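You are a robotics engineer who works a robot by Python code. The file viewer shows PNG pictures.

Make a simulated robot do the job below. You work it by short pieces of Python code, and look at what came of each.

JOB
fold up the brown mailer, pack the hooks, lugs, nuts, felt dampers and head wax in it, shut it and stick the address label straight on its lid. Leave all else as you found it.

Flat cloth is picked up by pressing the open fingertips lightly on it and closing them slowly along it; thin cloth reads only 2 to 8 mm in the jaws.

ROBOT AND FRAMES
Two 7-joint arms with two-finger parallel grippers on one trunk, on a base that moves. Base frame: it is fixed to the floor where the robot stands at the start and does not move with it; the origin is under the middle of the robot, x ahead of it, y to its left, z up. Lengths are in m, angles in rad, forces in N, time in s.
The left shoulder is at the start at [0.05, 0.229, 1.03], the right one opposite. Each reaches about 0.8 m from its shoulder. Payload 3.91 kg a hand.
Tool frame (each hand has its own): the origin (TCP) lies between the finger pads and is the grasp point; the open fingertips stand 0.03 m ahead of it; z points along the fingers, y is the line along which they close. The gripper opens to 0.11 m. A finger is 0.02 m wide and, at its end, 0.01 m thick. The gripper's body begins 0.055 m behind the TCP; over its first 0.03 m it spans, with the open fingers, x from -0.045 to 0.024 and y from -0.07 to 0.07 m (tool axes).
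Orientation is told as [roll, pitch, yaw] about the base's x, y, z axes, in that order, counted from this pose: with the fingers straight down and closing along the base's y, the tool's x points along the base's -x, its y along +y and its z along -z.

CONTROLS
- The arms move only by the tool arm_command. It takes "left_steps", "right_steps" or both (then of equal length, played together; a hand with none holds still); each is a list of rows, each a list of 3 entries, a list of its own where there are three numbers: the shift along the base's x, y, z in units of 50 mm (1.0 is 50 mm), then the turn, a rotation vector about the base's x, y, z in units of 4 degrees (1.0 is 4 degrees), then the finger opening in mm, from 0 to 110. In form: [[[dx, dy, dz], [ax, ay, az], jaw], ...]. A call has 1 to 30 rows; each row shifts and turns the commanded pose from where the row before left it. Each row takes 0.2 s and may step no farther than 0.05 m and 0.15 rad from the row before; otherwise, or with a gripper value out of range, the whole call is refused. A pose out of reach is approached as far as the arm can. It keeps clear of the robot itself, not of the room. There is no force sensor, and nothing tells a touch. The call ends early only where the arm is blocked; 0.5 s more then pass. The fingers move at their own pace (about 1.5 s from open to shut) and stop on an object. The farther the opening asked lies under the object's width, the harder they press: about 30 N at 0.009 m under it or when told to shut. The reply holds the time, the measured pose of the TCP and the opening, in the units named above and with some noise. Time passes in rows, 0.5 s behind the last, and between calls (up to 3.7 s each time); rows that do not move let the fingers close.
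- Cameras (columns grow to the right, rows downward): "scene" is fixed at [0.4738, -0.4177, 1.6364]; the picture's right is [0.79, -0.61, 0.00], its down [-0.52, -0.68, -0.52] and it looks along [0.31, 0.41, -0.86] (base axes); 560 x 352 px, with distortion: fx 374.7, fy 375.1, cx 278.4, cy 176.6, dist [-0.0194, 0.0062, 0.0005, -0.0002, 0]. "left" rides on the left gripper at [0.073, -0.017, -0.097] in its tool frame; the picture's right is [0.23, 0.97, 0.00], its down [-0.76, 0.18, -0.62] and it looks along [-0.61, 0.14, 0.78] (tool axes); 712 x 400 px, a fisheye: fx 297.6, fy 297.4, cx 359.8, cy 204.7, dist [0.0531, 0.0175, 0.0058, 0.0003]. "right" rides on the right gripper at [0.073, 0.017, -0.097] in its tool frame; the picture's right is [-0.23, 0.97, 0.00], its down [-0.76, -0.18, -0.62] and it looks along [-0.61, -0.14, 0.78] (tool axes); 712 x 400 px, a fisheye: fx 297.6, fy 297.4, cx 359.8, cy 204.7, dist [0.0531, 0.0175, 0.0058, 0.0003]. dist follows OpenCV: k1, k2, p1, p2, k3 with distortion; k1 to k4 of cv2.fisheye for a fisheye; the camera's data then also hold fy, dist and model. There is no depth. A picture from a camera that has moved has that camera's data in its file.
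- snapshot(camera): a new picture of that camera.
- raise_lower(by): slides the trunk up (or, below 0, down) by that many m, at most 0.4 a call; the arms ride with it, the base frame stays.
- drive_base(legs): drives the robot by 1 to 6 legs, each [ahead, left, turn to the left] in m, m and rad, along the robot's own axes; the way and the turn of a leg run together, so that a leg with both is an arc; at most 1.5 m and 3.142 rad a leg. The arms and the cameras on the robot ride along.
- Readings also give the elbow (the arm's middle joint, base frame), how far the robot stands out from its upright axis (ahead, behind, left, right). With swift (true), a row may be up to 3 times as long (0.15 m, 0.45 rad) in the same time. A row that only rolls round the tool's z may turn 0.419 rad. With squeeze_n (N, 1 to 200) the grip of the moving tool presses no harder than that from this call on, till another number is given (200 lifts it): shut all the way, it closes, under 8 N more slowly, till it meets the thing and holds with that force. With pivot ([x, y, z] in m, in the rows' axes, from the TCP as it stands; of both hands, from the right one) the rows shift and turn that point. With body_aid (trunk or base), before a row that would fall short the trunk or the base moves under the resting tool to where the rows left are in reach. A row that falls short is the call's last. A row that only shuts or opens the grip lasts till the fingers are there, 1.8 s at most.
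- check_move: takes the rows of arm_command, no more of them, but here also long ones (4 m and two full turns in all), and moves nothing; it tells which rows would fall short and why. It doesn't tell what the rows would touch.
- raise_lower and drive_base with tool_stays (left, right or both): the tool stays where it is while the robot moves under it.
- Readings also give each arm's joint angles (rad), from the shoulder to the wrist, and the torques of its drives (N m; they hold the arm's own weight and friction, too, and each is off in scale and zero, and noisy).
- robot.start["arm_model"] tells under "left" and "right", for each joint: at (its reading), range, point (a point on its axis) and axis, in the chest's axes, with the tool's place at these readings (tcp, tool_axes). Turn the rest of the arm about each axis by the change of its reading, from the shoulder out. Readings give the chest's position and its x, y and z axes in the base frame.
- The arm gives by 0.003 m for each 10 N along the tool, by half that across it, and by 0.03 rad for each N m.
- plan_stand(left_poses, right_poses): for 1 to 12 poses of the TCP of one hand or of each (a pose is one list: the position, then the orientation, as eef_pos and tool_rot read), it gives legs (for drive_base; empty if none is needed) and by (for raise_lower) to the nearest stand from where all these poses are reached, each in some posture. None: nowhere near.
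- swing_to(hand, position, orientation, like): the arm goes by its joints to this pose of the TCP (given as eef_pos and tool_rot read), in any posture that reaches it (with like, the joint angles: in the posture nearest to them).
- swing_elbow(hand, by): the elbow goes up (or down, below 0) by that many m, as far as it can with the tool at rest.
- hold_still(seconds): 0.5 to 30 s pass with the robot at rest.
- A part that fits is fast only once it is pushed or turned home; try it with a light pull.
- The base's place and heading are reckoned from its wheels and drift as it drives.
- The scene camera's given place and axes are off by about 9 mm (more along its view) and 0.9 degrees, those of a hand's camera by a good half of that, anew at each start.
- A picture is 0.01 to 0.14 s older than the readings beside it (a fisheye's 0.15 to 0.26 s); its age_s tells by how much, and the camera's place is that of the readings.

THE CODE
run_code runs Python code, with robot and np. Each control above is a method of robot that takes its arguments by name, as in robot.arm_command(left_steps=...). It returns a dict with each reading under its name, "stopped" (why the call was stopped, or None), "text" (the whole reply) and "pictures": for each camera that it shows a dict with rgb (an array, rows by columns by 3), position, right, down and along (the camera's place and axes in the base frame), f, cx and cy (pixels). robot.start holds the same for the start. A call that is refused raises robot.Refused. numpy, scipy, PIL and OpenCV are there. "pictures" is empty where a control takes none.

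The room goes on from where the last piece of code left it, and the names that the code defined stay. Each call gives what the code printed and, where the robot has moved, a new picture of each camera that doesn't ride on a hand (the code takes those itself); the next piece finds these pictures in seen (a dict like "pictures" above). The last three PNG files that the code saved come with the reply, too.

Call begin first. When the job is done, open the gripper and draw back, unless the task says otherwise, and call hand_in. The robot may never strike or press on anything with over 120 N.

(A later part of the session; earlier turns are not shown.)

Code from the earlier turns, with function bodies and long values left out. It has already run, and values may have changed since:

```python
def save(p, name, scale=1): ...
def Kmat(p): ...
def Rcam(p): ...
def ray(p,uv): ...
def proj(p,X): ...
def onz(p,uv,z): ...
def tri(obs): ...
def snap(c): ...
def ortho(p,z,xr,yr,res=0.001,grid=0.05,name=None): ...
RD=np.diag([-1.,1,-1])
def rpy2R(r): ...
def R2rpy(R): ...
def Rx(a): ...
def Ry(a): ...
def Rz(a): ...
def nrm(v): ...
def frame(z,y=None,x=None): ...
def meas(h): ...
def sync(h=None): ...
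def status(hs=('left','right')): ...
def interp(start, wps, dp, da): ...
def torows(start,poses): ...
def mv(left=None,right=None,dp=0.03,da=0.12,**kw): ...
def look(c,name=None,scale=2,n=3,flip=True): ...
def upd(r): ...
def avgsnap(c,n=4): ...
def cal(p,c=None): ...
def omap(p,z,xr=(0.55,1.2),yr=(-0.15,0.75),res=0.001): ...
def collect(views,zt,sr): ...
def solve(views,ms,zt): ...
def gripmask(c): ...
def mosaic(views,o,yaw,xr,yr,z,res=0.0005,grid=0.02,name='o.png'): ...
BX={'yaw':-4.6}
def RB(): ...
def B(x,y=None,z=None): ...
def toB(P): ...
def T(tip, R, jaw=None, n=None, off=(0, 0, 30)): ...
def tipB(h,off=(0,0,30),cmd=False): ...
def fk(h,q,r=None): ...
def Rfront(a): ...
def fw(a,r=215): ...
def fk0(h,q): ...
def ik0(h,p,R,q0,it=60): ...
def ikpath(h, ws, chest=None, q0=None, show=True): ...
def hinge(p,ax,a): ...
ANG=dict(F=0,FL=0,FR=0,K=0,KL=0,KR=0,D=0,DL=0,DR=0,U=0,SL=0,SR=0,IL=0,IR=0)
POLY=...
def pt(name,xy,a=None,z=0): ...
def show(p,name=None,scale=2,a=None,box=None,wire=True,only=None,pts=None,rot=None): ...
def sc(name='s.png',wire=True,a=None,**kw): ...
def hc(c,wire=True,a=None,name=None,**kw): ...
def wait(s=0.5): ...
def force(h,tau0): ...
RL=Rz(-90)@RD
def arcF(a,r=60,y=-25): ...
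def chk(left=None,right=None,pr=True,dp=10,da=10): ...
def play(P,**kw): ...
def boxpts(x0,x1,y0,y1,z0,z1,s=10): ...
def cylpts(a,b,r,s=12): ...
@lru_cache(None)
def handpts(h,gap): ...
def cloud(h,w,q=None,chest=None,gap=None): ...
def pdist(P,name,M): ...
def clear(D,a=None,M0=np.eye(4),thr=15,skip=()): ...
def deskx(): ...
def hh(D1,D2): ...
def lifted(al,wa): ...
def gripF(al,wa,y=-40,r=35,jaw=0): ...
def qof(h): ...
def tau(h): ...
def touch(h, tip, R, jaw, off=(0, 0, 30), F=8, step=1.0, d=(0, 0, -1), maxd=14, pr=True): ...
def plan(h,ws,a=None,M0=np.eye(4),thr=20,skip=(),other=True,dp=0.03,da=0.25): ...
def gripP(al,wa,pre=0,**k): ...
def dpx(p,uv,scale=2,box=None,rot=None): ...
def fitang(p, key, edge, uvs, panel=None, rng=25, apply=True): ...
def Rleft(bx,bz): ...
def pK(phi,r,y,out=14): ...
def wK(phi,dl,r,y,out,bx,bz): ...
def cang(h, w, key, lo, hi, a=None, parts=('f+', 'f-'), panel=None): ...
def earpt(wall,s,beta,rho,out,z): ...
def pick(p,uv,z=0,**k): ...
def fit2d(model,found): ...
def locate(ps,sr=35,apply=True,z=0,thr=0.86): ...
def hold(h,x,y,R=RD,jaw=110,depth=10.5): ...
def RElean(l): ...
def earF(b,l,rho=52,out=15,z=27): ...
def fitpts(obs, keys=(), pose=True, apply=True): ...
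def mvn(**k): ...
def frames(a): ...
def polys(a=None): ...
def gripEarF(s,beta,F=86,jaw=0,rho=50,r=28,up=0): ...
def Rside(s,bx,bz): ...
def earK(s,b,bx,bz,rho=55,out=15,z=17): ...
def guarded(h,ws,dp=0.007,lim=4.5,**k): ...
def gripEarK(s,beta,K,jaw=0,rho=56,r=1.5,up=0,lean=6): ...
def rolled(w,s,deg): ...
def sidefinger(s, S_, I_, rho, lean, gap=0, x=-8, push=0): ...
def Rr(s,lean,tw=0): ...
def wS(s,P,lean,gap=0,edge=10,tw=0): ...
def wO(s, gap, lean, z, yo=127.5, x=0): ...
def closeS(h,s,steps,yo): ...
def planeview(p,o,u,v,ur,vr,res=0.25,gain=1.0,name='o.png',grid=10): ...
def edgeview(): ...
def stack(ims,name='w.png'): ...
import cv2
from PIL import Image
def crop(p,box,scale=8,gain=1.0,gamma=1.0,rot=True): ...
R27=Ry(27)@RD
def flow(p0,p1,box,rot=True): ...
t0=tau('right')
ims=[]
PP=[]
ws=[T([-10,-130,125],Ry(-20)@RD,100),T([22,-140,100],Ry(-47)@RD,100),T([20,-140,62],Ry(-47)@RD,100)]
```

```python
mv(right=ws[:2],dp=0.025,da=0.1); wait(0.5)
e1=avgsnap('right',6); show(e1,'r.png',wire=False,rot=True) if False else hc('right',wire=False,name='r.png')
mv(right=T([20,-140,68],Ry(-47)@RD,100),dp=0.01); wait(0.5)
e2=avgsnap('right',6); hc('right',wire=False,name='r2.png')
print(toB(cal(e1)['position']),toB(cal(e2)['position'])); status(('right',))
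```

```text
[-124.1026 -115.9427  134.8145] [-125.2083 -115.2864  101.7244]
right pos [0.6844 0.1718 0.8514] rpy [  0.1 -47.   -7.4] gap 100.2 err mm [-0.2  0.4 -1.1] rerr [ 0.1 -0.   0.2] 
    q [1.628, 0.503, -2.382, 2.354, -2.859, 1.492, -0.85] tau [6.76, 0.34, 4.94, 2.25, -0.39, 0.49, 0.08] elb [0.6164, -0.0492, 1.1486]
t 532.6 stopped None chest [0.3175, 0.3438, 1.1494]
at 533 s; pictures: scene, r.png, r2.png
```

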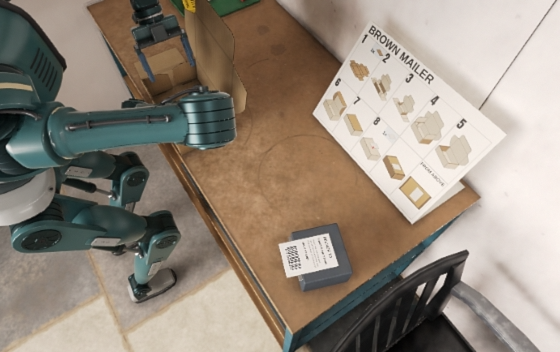

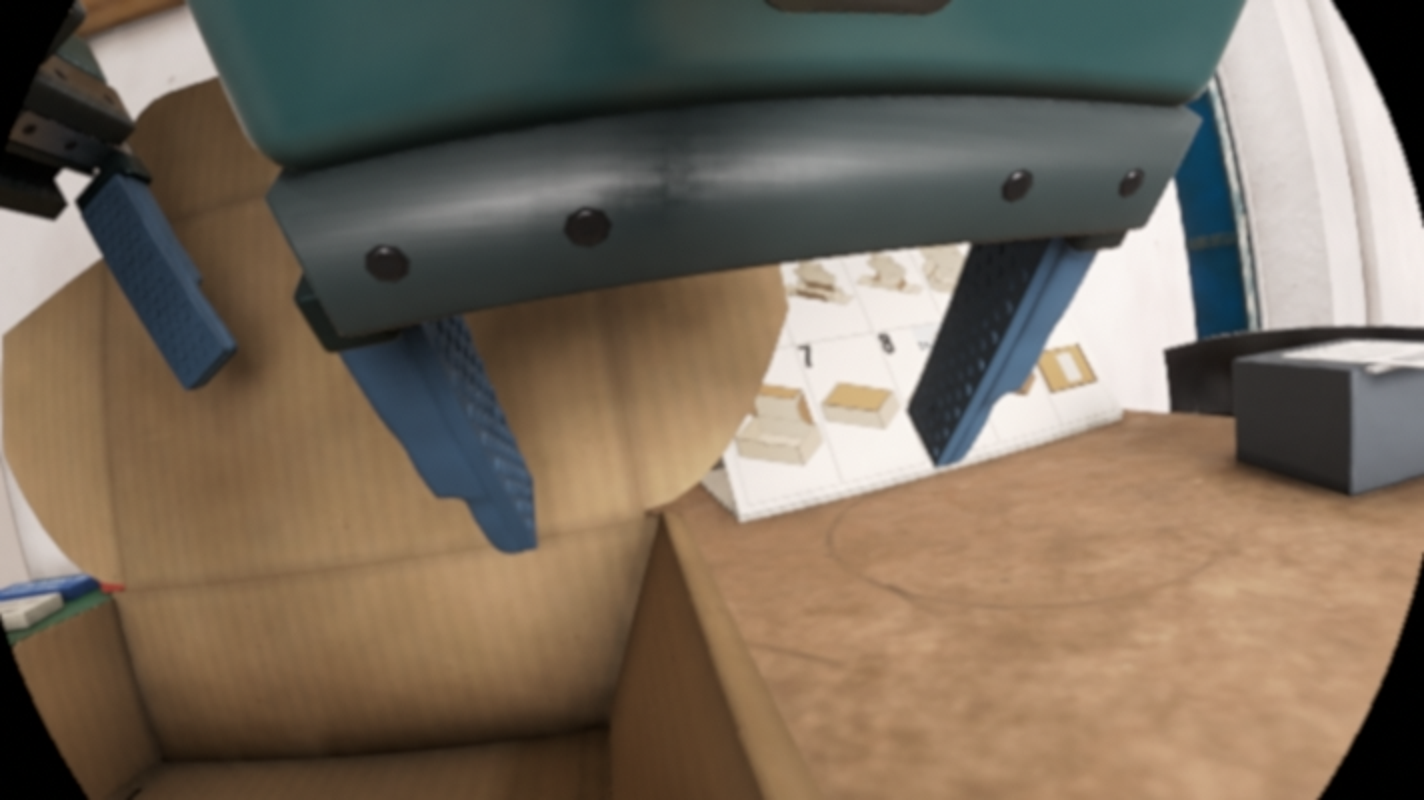

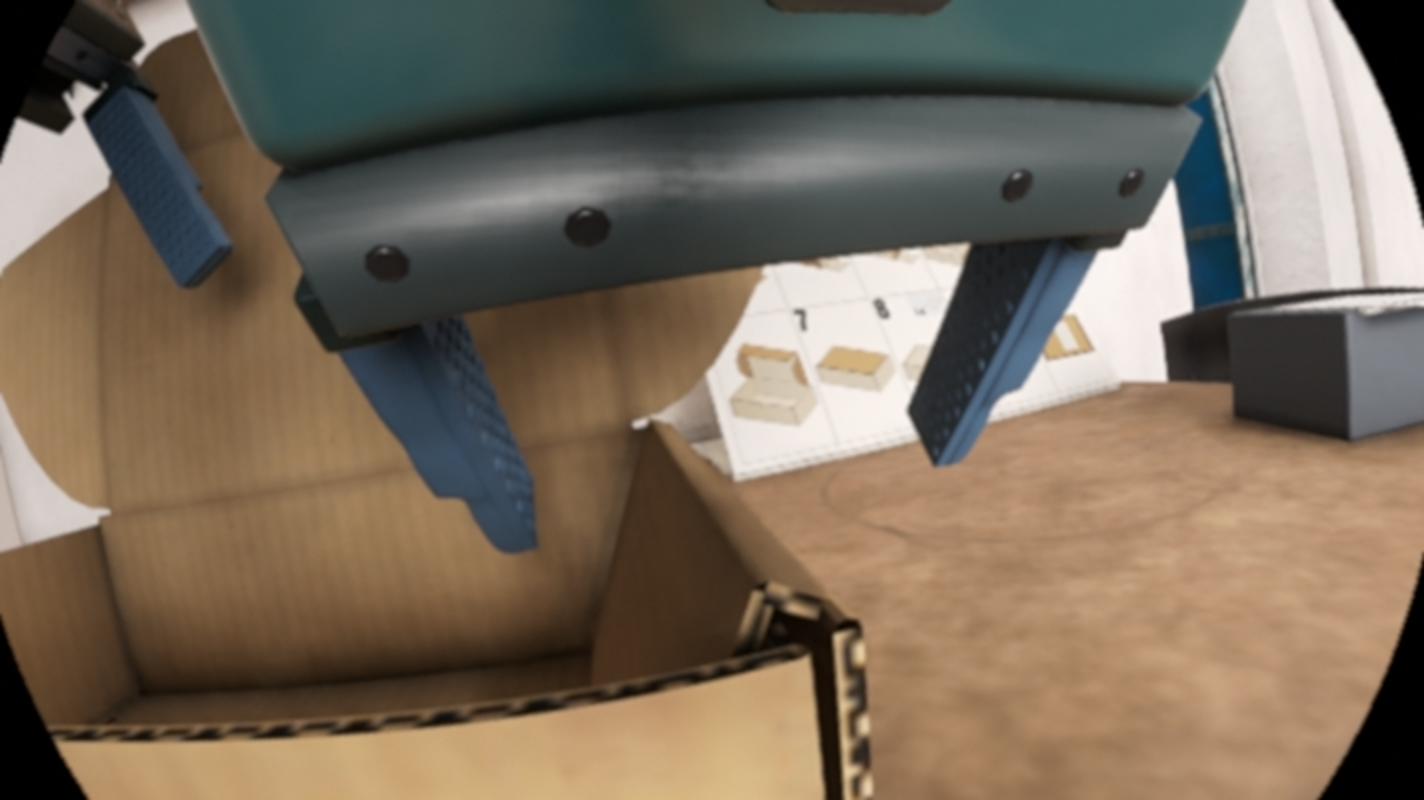

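```python
def rect(p,o,u,v,ur,vr,res=0.03,gain=1.0,grid=5,gamma=1.0):
    p=cal(p) if 'cald' not in p else p
    us=np.arange(ur[0],ur[1],res); vs=np.arange(vr[1],vr[0],-res)
    U,V=np.meshgrid(us,vs)
    P=np.array(o,float)+U[...,None]*np.array(u,float)+V[...,None]*np.array(v,float)
    X=(RB()@(P.reshape(-1,3).T/1000)).T+BX['o']
    uv=np.asarray(proj(p,X),np.float32).reshape(U.shape+(2,))
    im=cv2.remap(np.asarray(p['rgb']).astype(np.float32),uv[...,0],uv[...,1],cv2.INTER_CUBIC)
    im=(np.clip(im*gain/255,0,1)**gamma*255).astype(np.uint8).copy()
    if grid:
        for g in np.arange(np.ceil(ur[0]/grid)*grid,ur[1],grid):
            x=int((g-ur[0])/res); cv2.line(im,(x,0),(x,10),(0,255,255),1); cv2.putText(im,'%g'%g,(x+2,22),0,0.45,(0,255,255),1)
            for h in np.arange(np.ceil(vr[0]/grid)*grid,vr[1],grid):
                cv2.circle(im,(x,int((vr[1]-h)/res)),2,(0,255,255),-1)
        for h in np.arange(np.ceil(vr[0]/grid)*grid,vr[1],grid):
            y=int((vr[1]-h)/res); cv2.putText(im,'%g'%h,(2,y-2),0,0.45,(0,255,255),1)
    return im
print(list(e2.keys()), list(cal(e2).keys()))
im=rect(e2,[-76,0,0],[0,-1,0],[0,0,1],(100,140),(58,90),res=0.035,gain=1.5,gamma=0.8)
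Image.fromarray(im).save('a.png')
```

```text
['position', 'right', 'down', 'along', 'f', 'cx', 'cy', 'fy', 'dist', 'model', 'age_s', 'rgb', 'cam'] ['position', 'right', 'down', 'along', 'f', 'cx', 'cy', 'fy', 'dist', 'model', 'age_s', 'rgb', 'cam', 'calibrated', 'raw']
at 533 s; pictures: a.png
```

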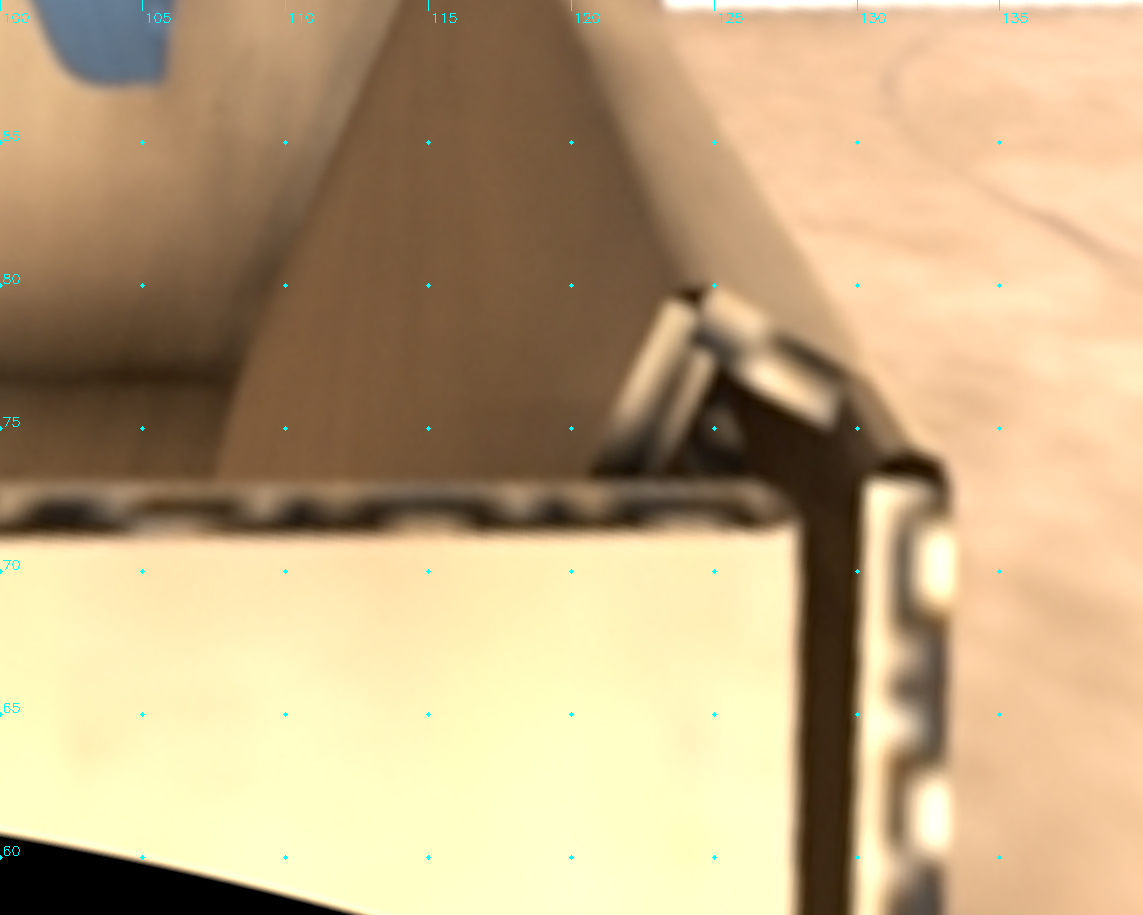

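```python
mv(right=[T([22,-140,105],Ry(-47)@RD,100),T([-5,-120,125],Ry(-20)@RD,100),T([-5,-105,115],RD,100)],dp=0.025,da=0.1); wait(0.5)
q=avgsnap('right',6); p=avgsnap('left',6)
im=rect(q,[0,0,0],[0,-1,0],[1,0,0],(-150,150),(-100,100),res=0.22,gain=2,grid=10); Image.fromarray(im).save('a.png')
im=rect(q,[0,0,76],[0,-1,0],[1,0,0],(-150,150),(-100,100),res=0.22,gain=1.5,grid=10); Image.fromarray(im).save('b.png')
print(POLY.keys())
```

```text
dict_keys(['floor', 'F', 'K', 'D', 'U', 'FL', 'KL', 'DL', 'SL', 'TL', 'IL', 'FR', 'KR', 'DR', 'SR', 'TR', 'IR'])
at 536 s; pictures: scene, a.png, b.png
```

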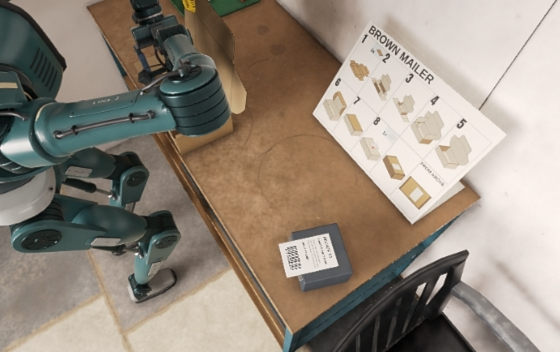

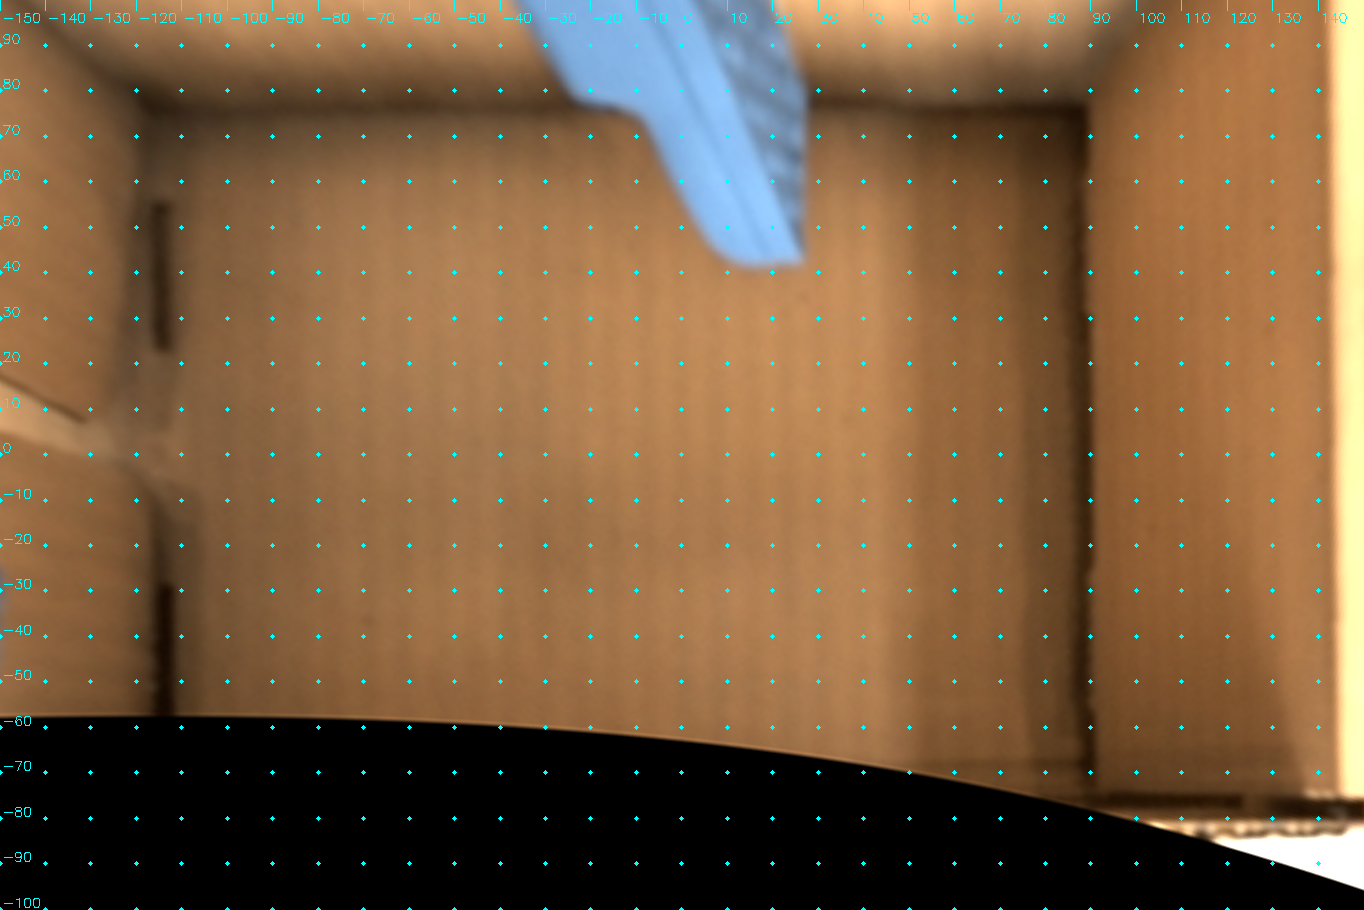

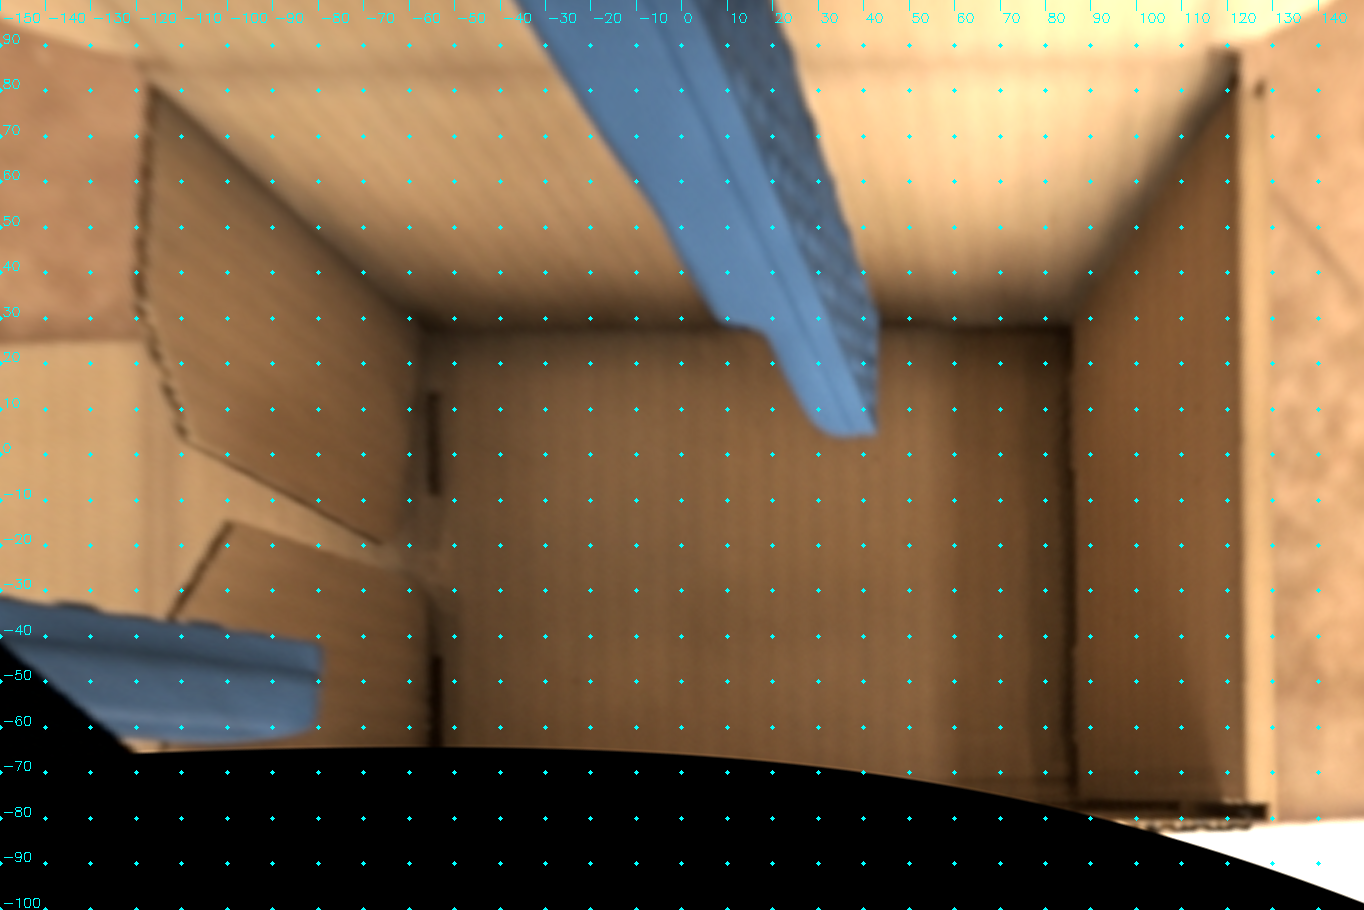

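```python
BX['o']=B(-1.5,-3.7,0); BX['yaw']+=0.7
ANG.update(IR=150,K=84)
def wP(s,yin,gap,a,z,x=0,jaw=None,py=0):
    # inner pad face at |y|=yin at the tip, hand rolled a deg (tips outward)
    R=Rx(s*a)@Ry(py)@RD
    return T([x,s*(yin+gap/2),z],R,gap if jaw is None else jaw)
ws=[wP(-1,59,76,0,110),wP(-1,59,76,0,16),wP(-1,78,50,0,16),wP(-1,98,31,1,12),wP(-1,110,22,4,9),wP(-1,116.5,16,5,8)]
plan('right',ws,thr=8,skip=('IR','SR','TR'))
mv(right=ws[:2],dp=0.02,squeeze_n=12)
mv(right=ws[2]); mv(right=ws[3],dp=0.005); mv(right=ws[4],dp=0.005); wait(0.5)
wv=T([0,-22,52],Rx(-32)@RL,100)
plan('left',[wv],thr=20)
status()
```

```text
5 [   0. -103.   16.] ik 0.000 mg 0.60 {'f+:IR': 3, 'f-:SR': 3, 'f-:TR': 3} 
6 [  -0. -114.   12.] ik 0.000 mg 0.59 {'f+:IR': 0, 'f-:SR': 3, 'f-:TR': 4} 
7 [   0. -121.    9.] ik 0.000 mg 0.61 {'f+:IR': 0, 'f-:SR': 2, 'f-:TR': 2} 
8 [  -0. -124.    8.] ik 0.000 mg 0.61 {'f+:floor': 7, 'f+:FR': 1, 'f+:KR': 2, 'f+:SR': 7, 'f+:TR': 7, 'f+:IR': 0, 'f-:SR': 2, 'f-:TR': 2, 'body:SR': 7, 'body:TR': 7} 
every row is in reach
2 [ -2. -13.  76.] ik 0.000 mg 0.61 {'f-:F': 19} (24, 'f+', 'body')
3 [ -0. -22.  52.] ik 0.000 mg 0.67 {'f+:K': 19, 'f-:F': 15, 'body:D': 19} (29, 'f+', 'body')
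every row is in reach
left pos [0.6987 0.3346 0.9413] rpy [  0.4 -30.  -97.5] gap 100.4 err mm [ 0.5 -1.4  1.3] rerr [-0.1 -0.3  0.2] 
    q [1.14, 0.634, -1.241, 2.03, 1.442, -1.276, -0.318] tau [11.63, -0.1, 6.16, 1.8, 0.16, 0.46, -0.02] elb [0.6361, 0.7158, 1.0509]
right pos [0.6885 0.1893 0.8019] rpy [-3.8 -0.2 -6.5] gap 22.2 err mm [-0.2  0.9 -1. ] rerr [ 0.1 -0.2  0.3] 
    q [1.63, 0.476, -2.194, 1.902, -1.742, 1.058, -1.644] tau [8.37, -0.25, 6.09, 0.42, 0.02, 0.08, 0.07] elb [0.6204, -0.0404, 1.1572]
t 540.9 stopped None chest [0.3171, 0.3437, 1.1538]
at 541 s; pictures: scene
```

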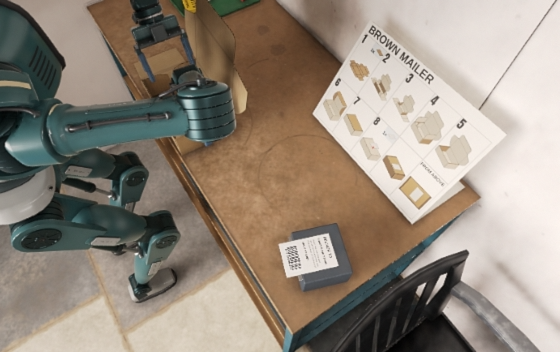

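```python
mv(left=wv,dp=0.025); wait(0.5)
def gapof(h): 
    return meas(h)[2] if len(meas(h))>2 else None
def edge(p=None,y=-116,s=-1,gain=2.6):
    p=p or avgsnap('left',8)
    return rect(p,[0,y,0],[-1,0,0] if s<0 else [1,0,0],[0,0,1],(-82,82),(-9,14),res=0.115,gain=gain,grid=10)
ims=[edge()]
print(meas('right'))
mv(right=wP(-1,116,16,5,8,jaw=18),dp=0.003); wait(0.5); ims.append(edge()); print(tipB('right'),gapof('right'))
mv(right=wP(-1,116.5,16,5,8,jaw=0),squeeze_n=6); wait(1.0); ims.append(edge()); print(tipB('right'),gapof('right'))
mv(right=wP(-1,116.5,16,5,8,jaw=0),squeeze_n=14); wait(1.0); ims.append(edge()); print(tipB('right'),gapof('right'))
Image.fromarray(np.vstack(ims)).save('a.png')
hc('left',wire=False,name='l.png'); hc('right',wire=False,name='r.png');
```

```text
(array([0.6885, 0.1894, 0.8019]), array([[-0.9935,  0.1138, -0.0037],
       [ 0.1138,  0.9912, -0.067 ],
       [-0.004 , -0.0669, -0.9977]]))
[   0.3745 -121.9816    6.6035] None
[   0.774  -121.9329    7.68  ] None
[  -0.2441 -122.848     8.4524] None
at 548 s; pictures: scene, a.png, l.png, r.png
```

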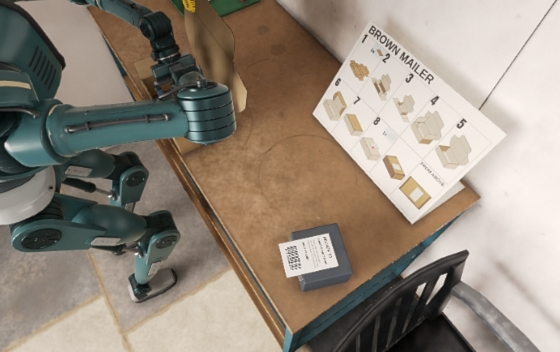

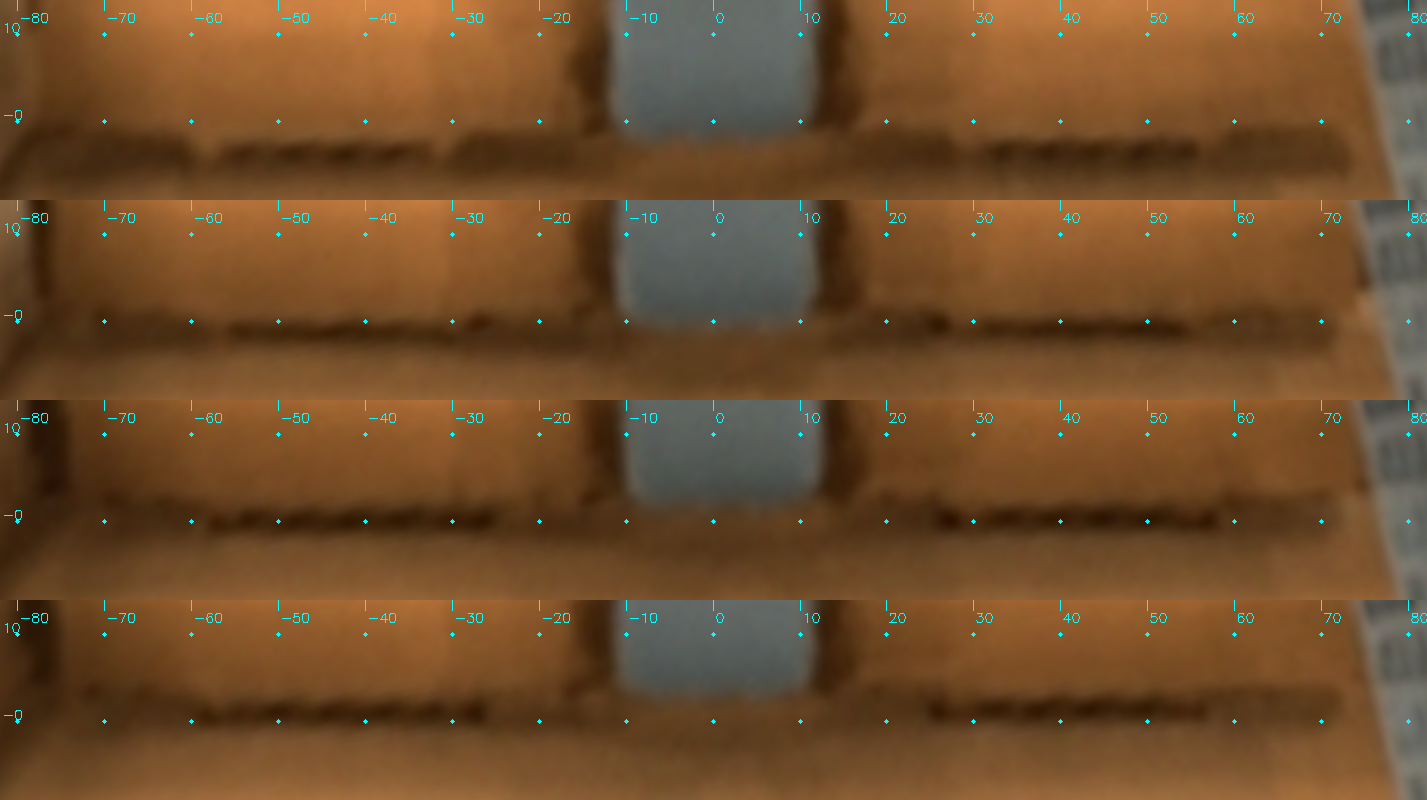

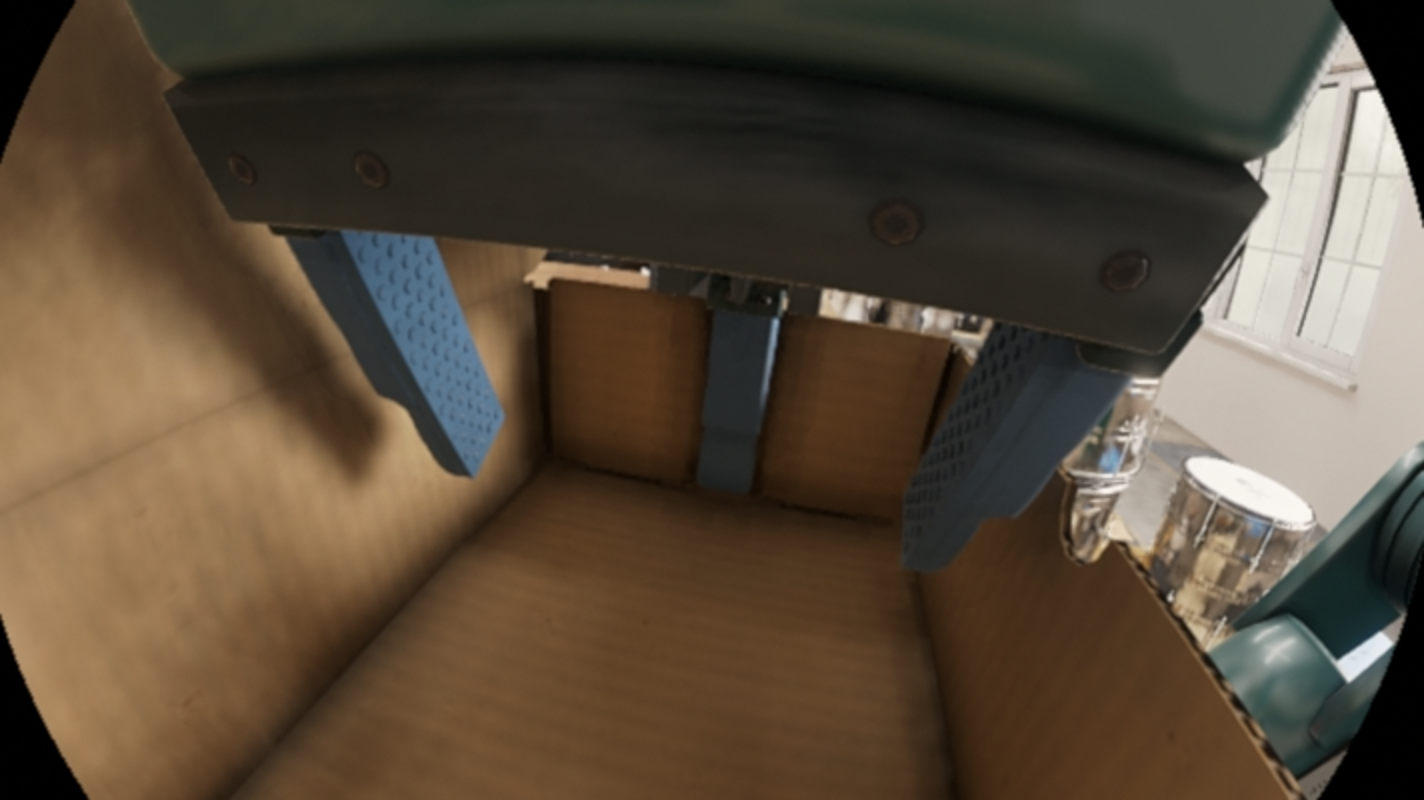

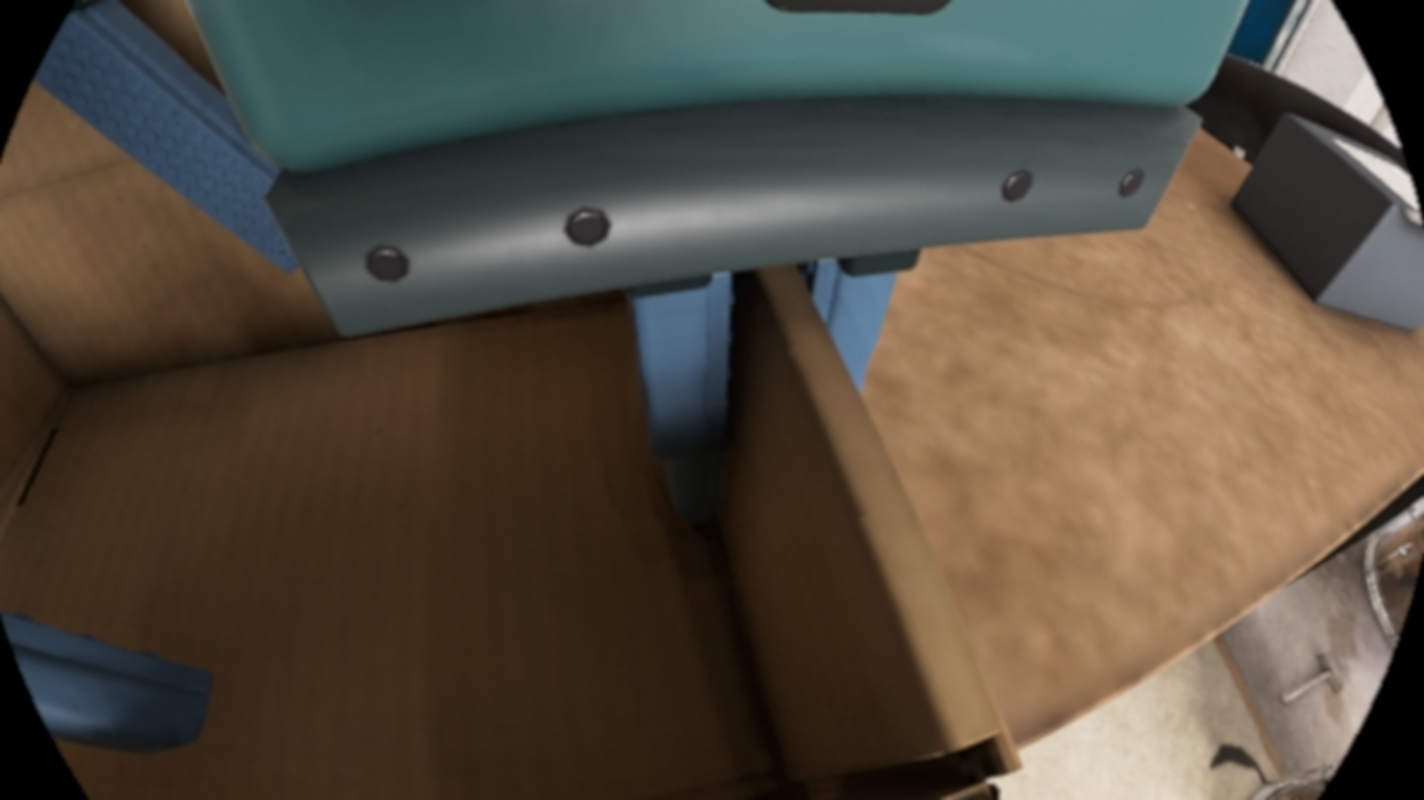

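```python
status(('right',))
t0=tau('right'); ims=[edge()]
for z in [4,0,-4]:
    mv(right=wP(-1,116.5,16,5,z,jaw=0),dp=0.002); wait(0.5); p=avgsnap('left',8); ims.append(edge(p)); print(z,tipB('right'),np.round(force('right',t0),1))
Image.fromarray(np.vstack(ims)).save('a.png')
status(('right',))
hc('left',wire=False,name='l.png');
```

```text
right pos [0.6881 0.1863 0.8024] rpy [-3.4 -0.2 -6.6] gap 11.9 err mm [-0.3  0.8  0.5] rerr [ 1.6 -0.4  0.3] 
    q [1.63, 0.487, -2.194, 1.902, -1.74, 1.052, -1.655] tau [7.12, 0.14, 4.32, 0.18, 0.16, 0.79, -0.02] elb [0.6196, -0.0445, 1.157]
t 547.8 stopped None chest [0.3169, 0.3437, 1.1538]
4 [  -0.4331 -122.3037    7.2489] [ 2.   0.7 -5.3]
0 [  -0.4331 -122.3037    6.9489] [  2.3   4.7 -14.5]
-4 [  -1.0389 -122.8235    3.3456] [  1.8   3.  -15.3]
right pos [0.6873 0.1863 0.7973] rpy [-3.2 -0.2 -6.6] gap 12.0 err mm [-1.1  0.8  7.4] rerr [ 1.8 -0.4  0.3] 
    q [1.616, 0.487, -2.196, 1.894, -1.752, 1.042, -1.656] tau [3.36, -1.67, 0.94, -0.65, -0.08, 0.21, -0.05] elb [0.621, -0.0426, 1.1554]
t 551.4 stopped None chest [0.3168, 0.3437, 1.1531]
at 551 s; pictures: scene, a.png, l.png
```

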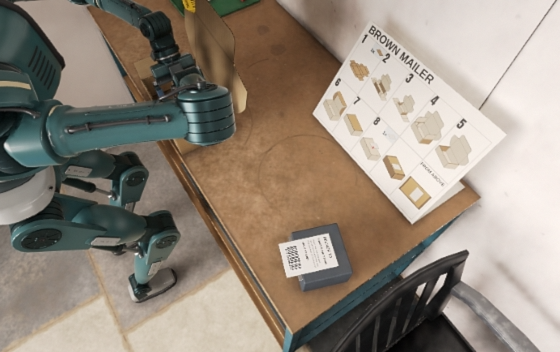

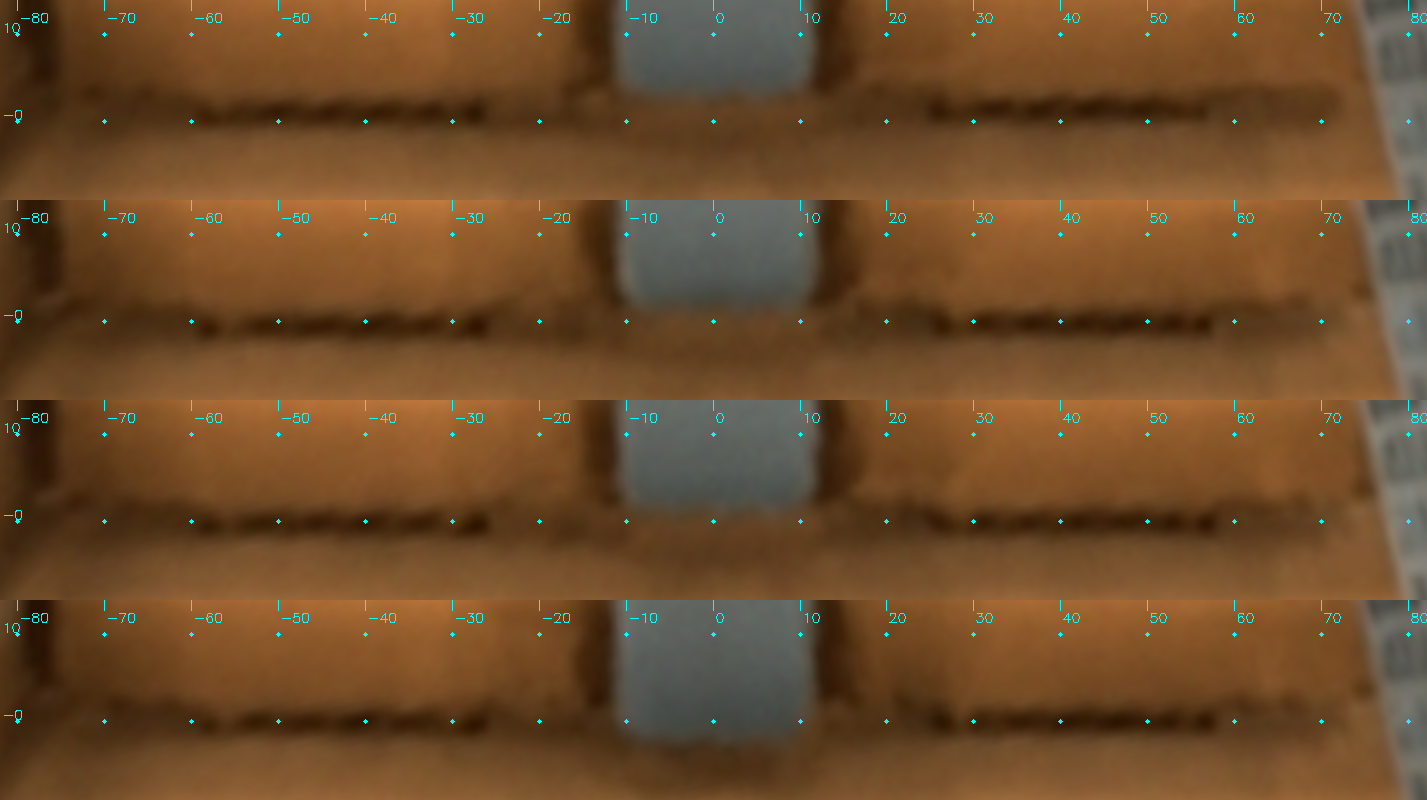

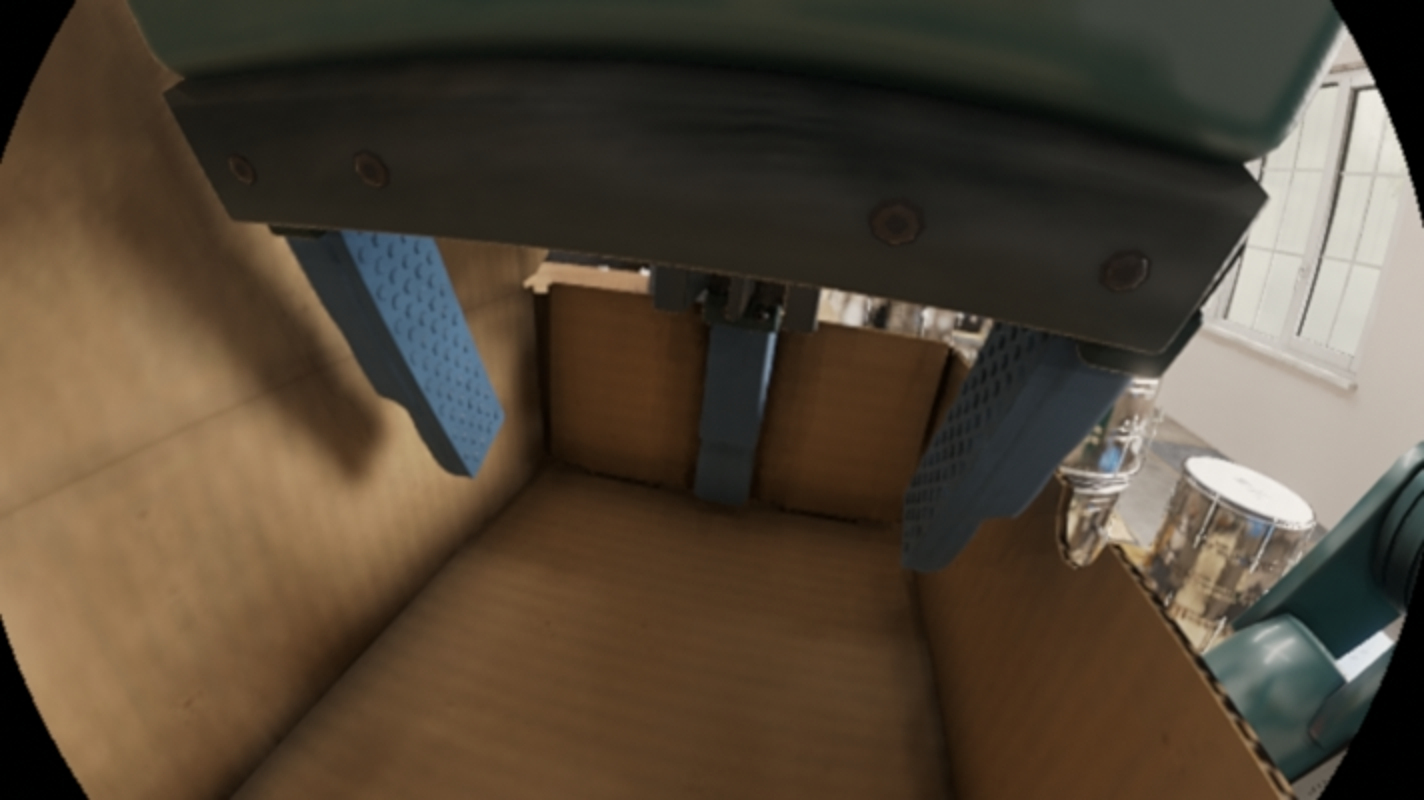

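```python
ims=[edge()]
mv(right=wP(-1,116.5,16,5,3.5,jaw=0),dp=0.003); wait(0.5); ims.append(edge())
for g in [17,23]:
    mv(right=wP(-1,116.5,16,5,3.5,jaw=g)); wait(0.7); ims.append(edge()); print(tipB('right'))
Image.fromarray(np.vstack(ims)).save('a.png')
hc('left',wire=False,name='l.png'); hc('right',wire=False,name='r.png');
```

```text
[   0.362  -123.4023    2.3058]
[   0.4494 -123.2911    2.4058]
at 556 s; pictures: scene, a.png, l.png, r.png
```

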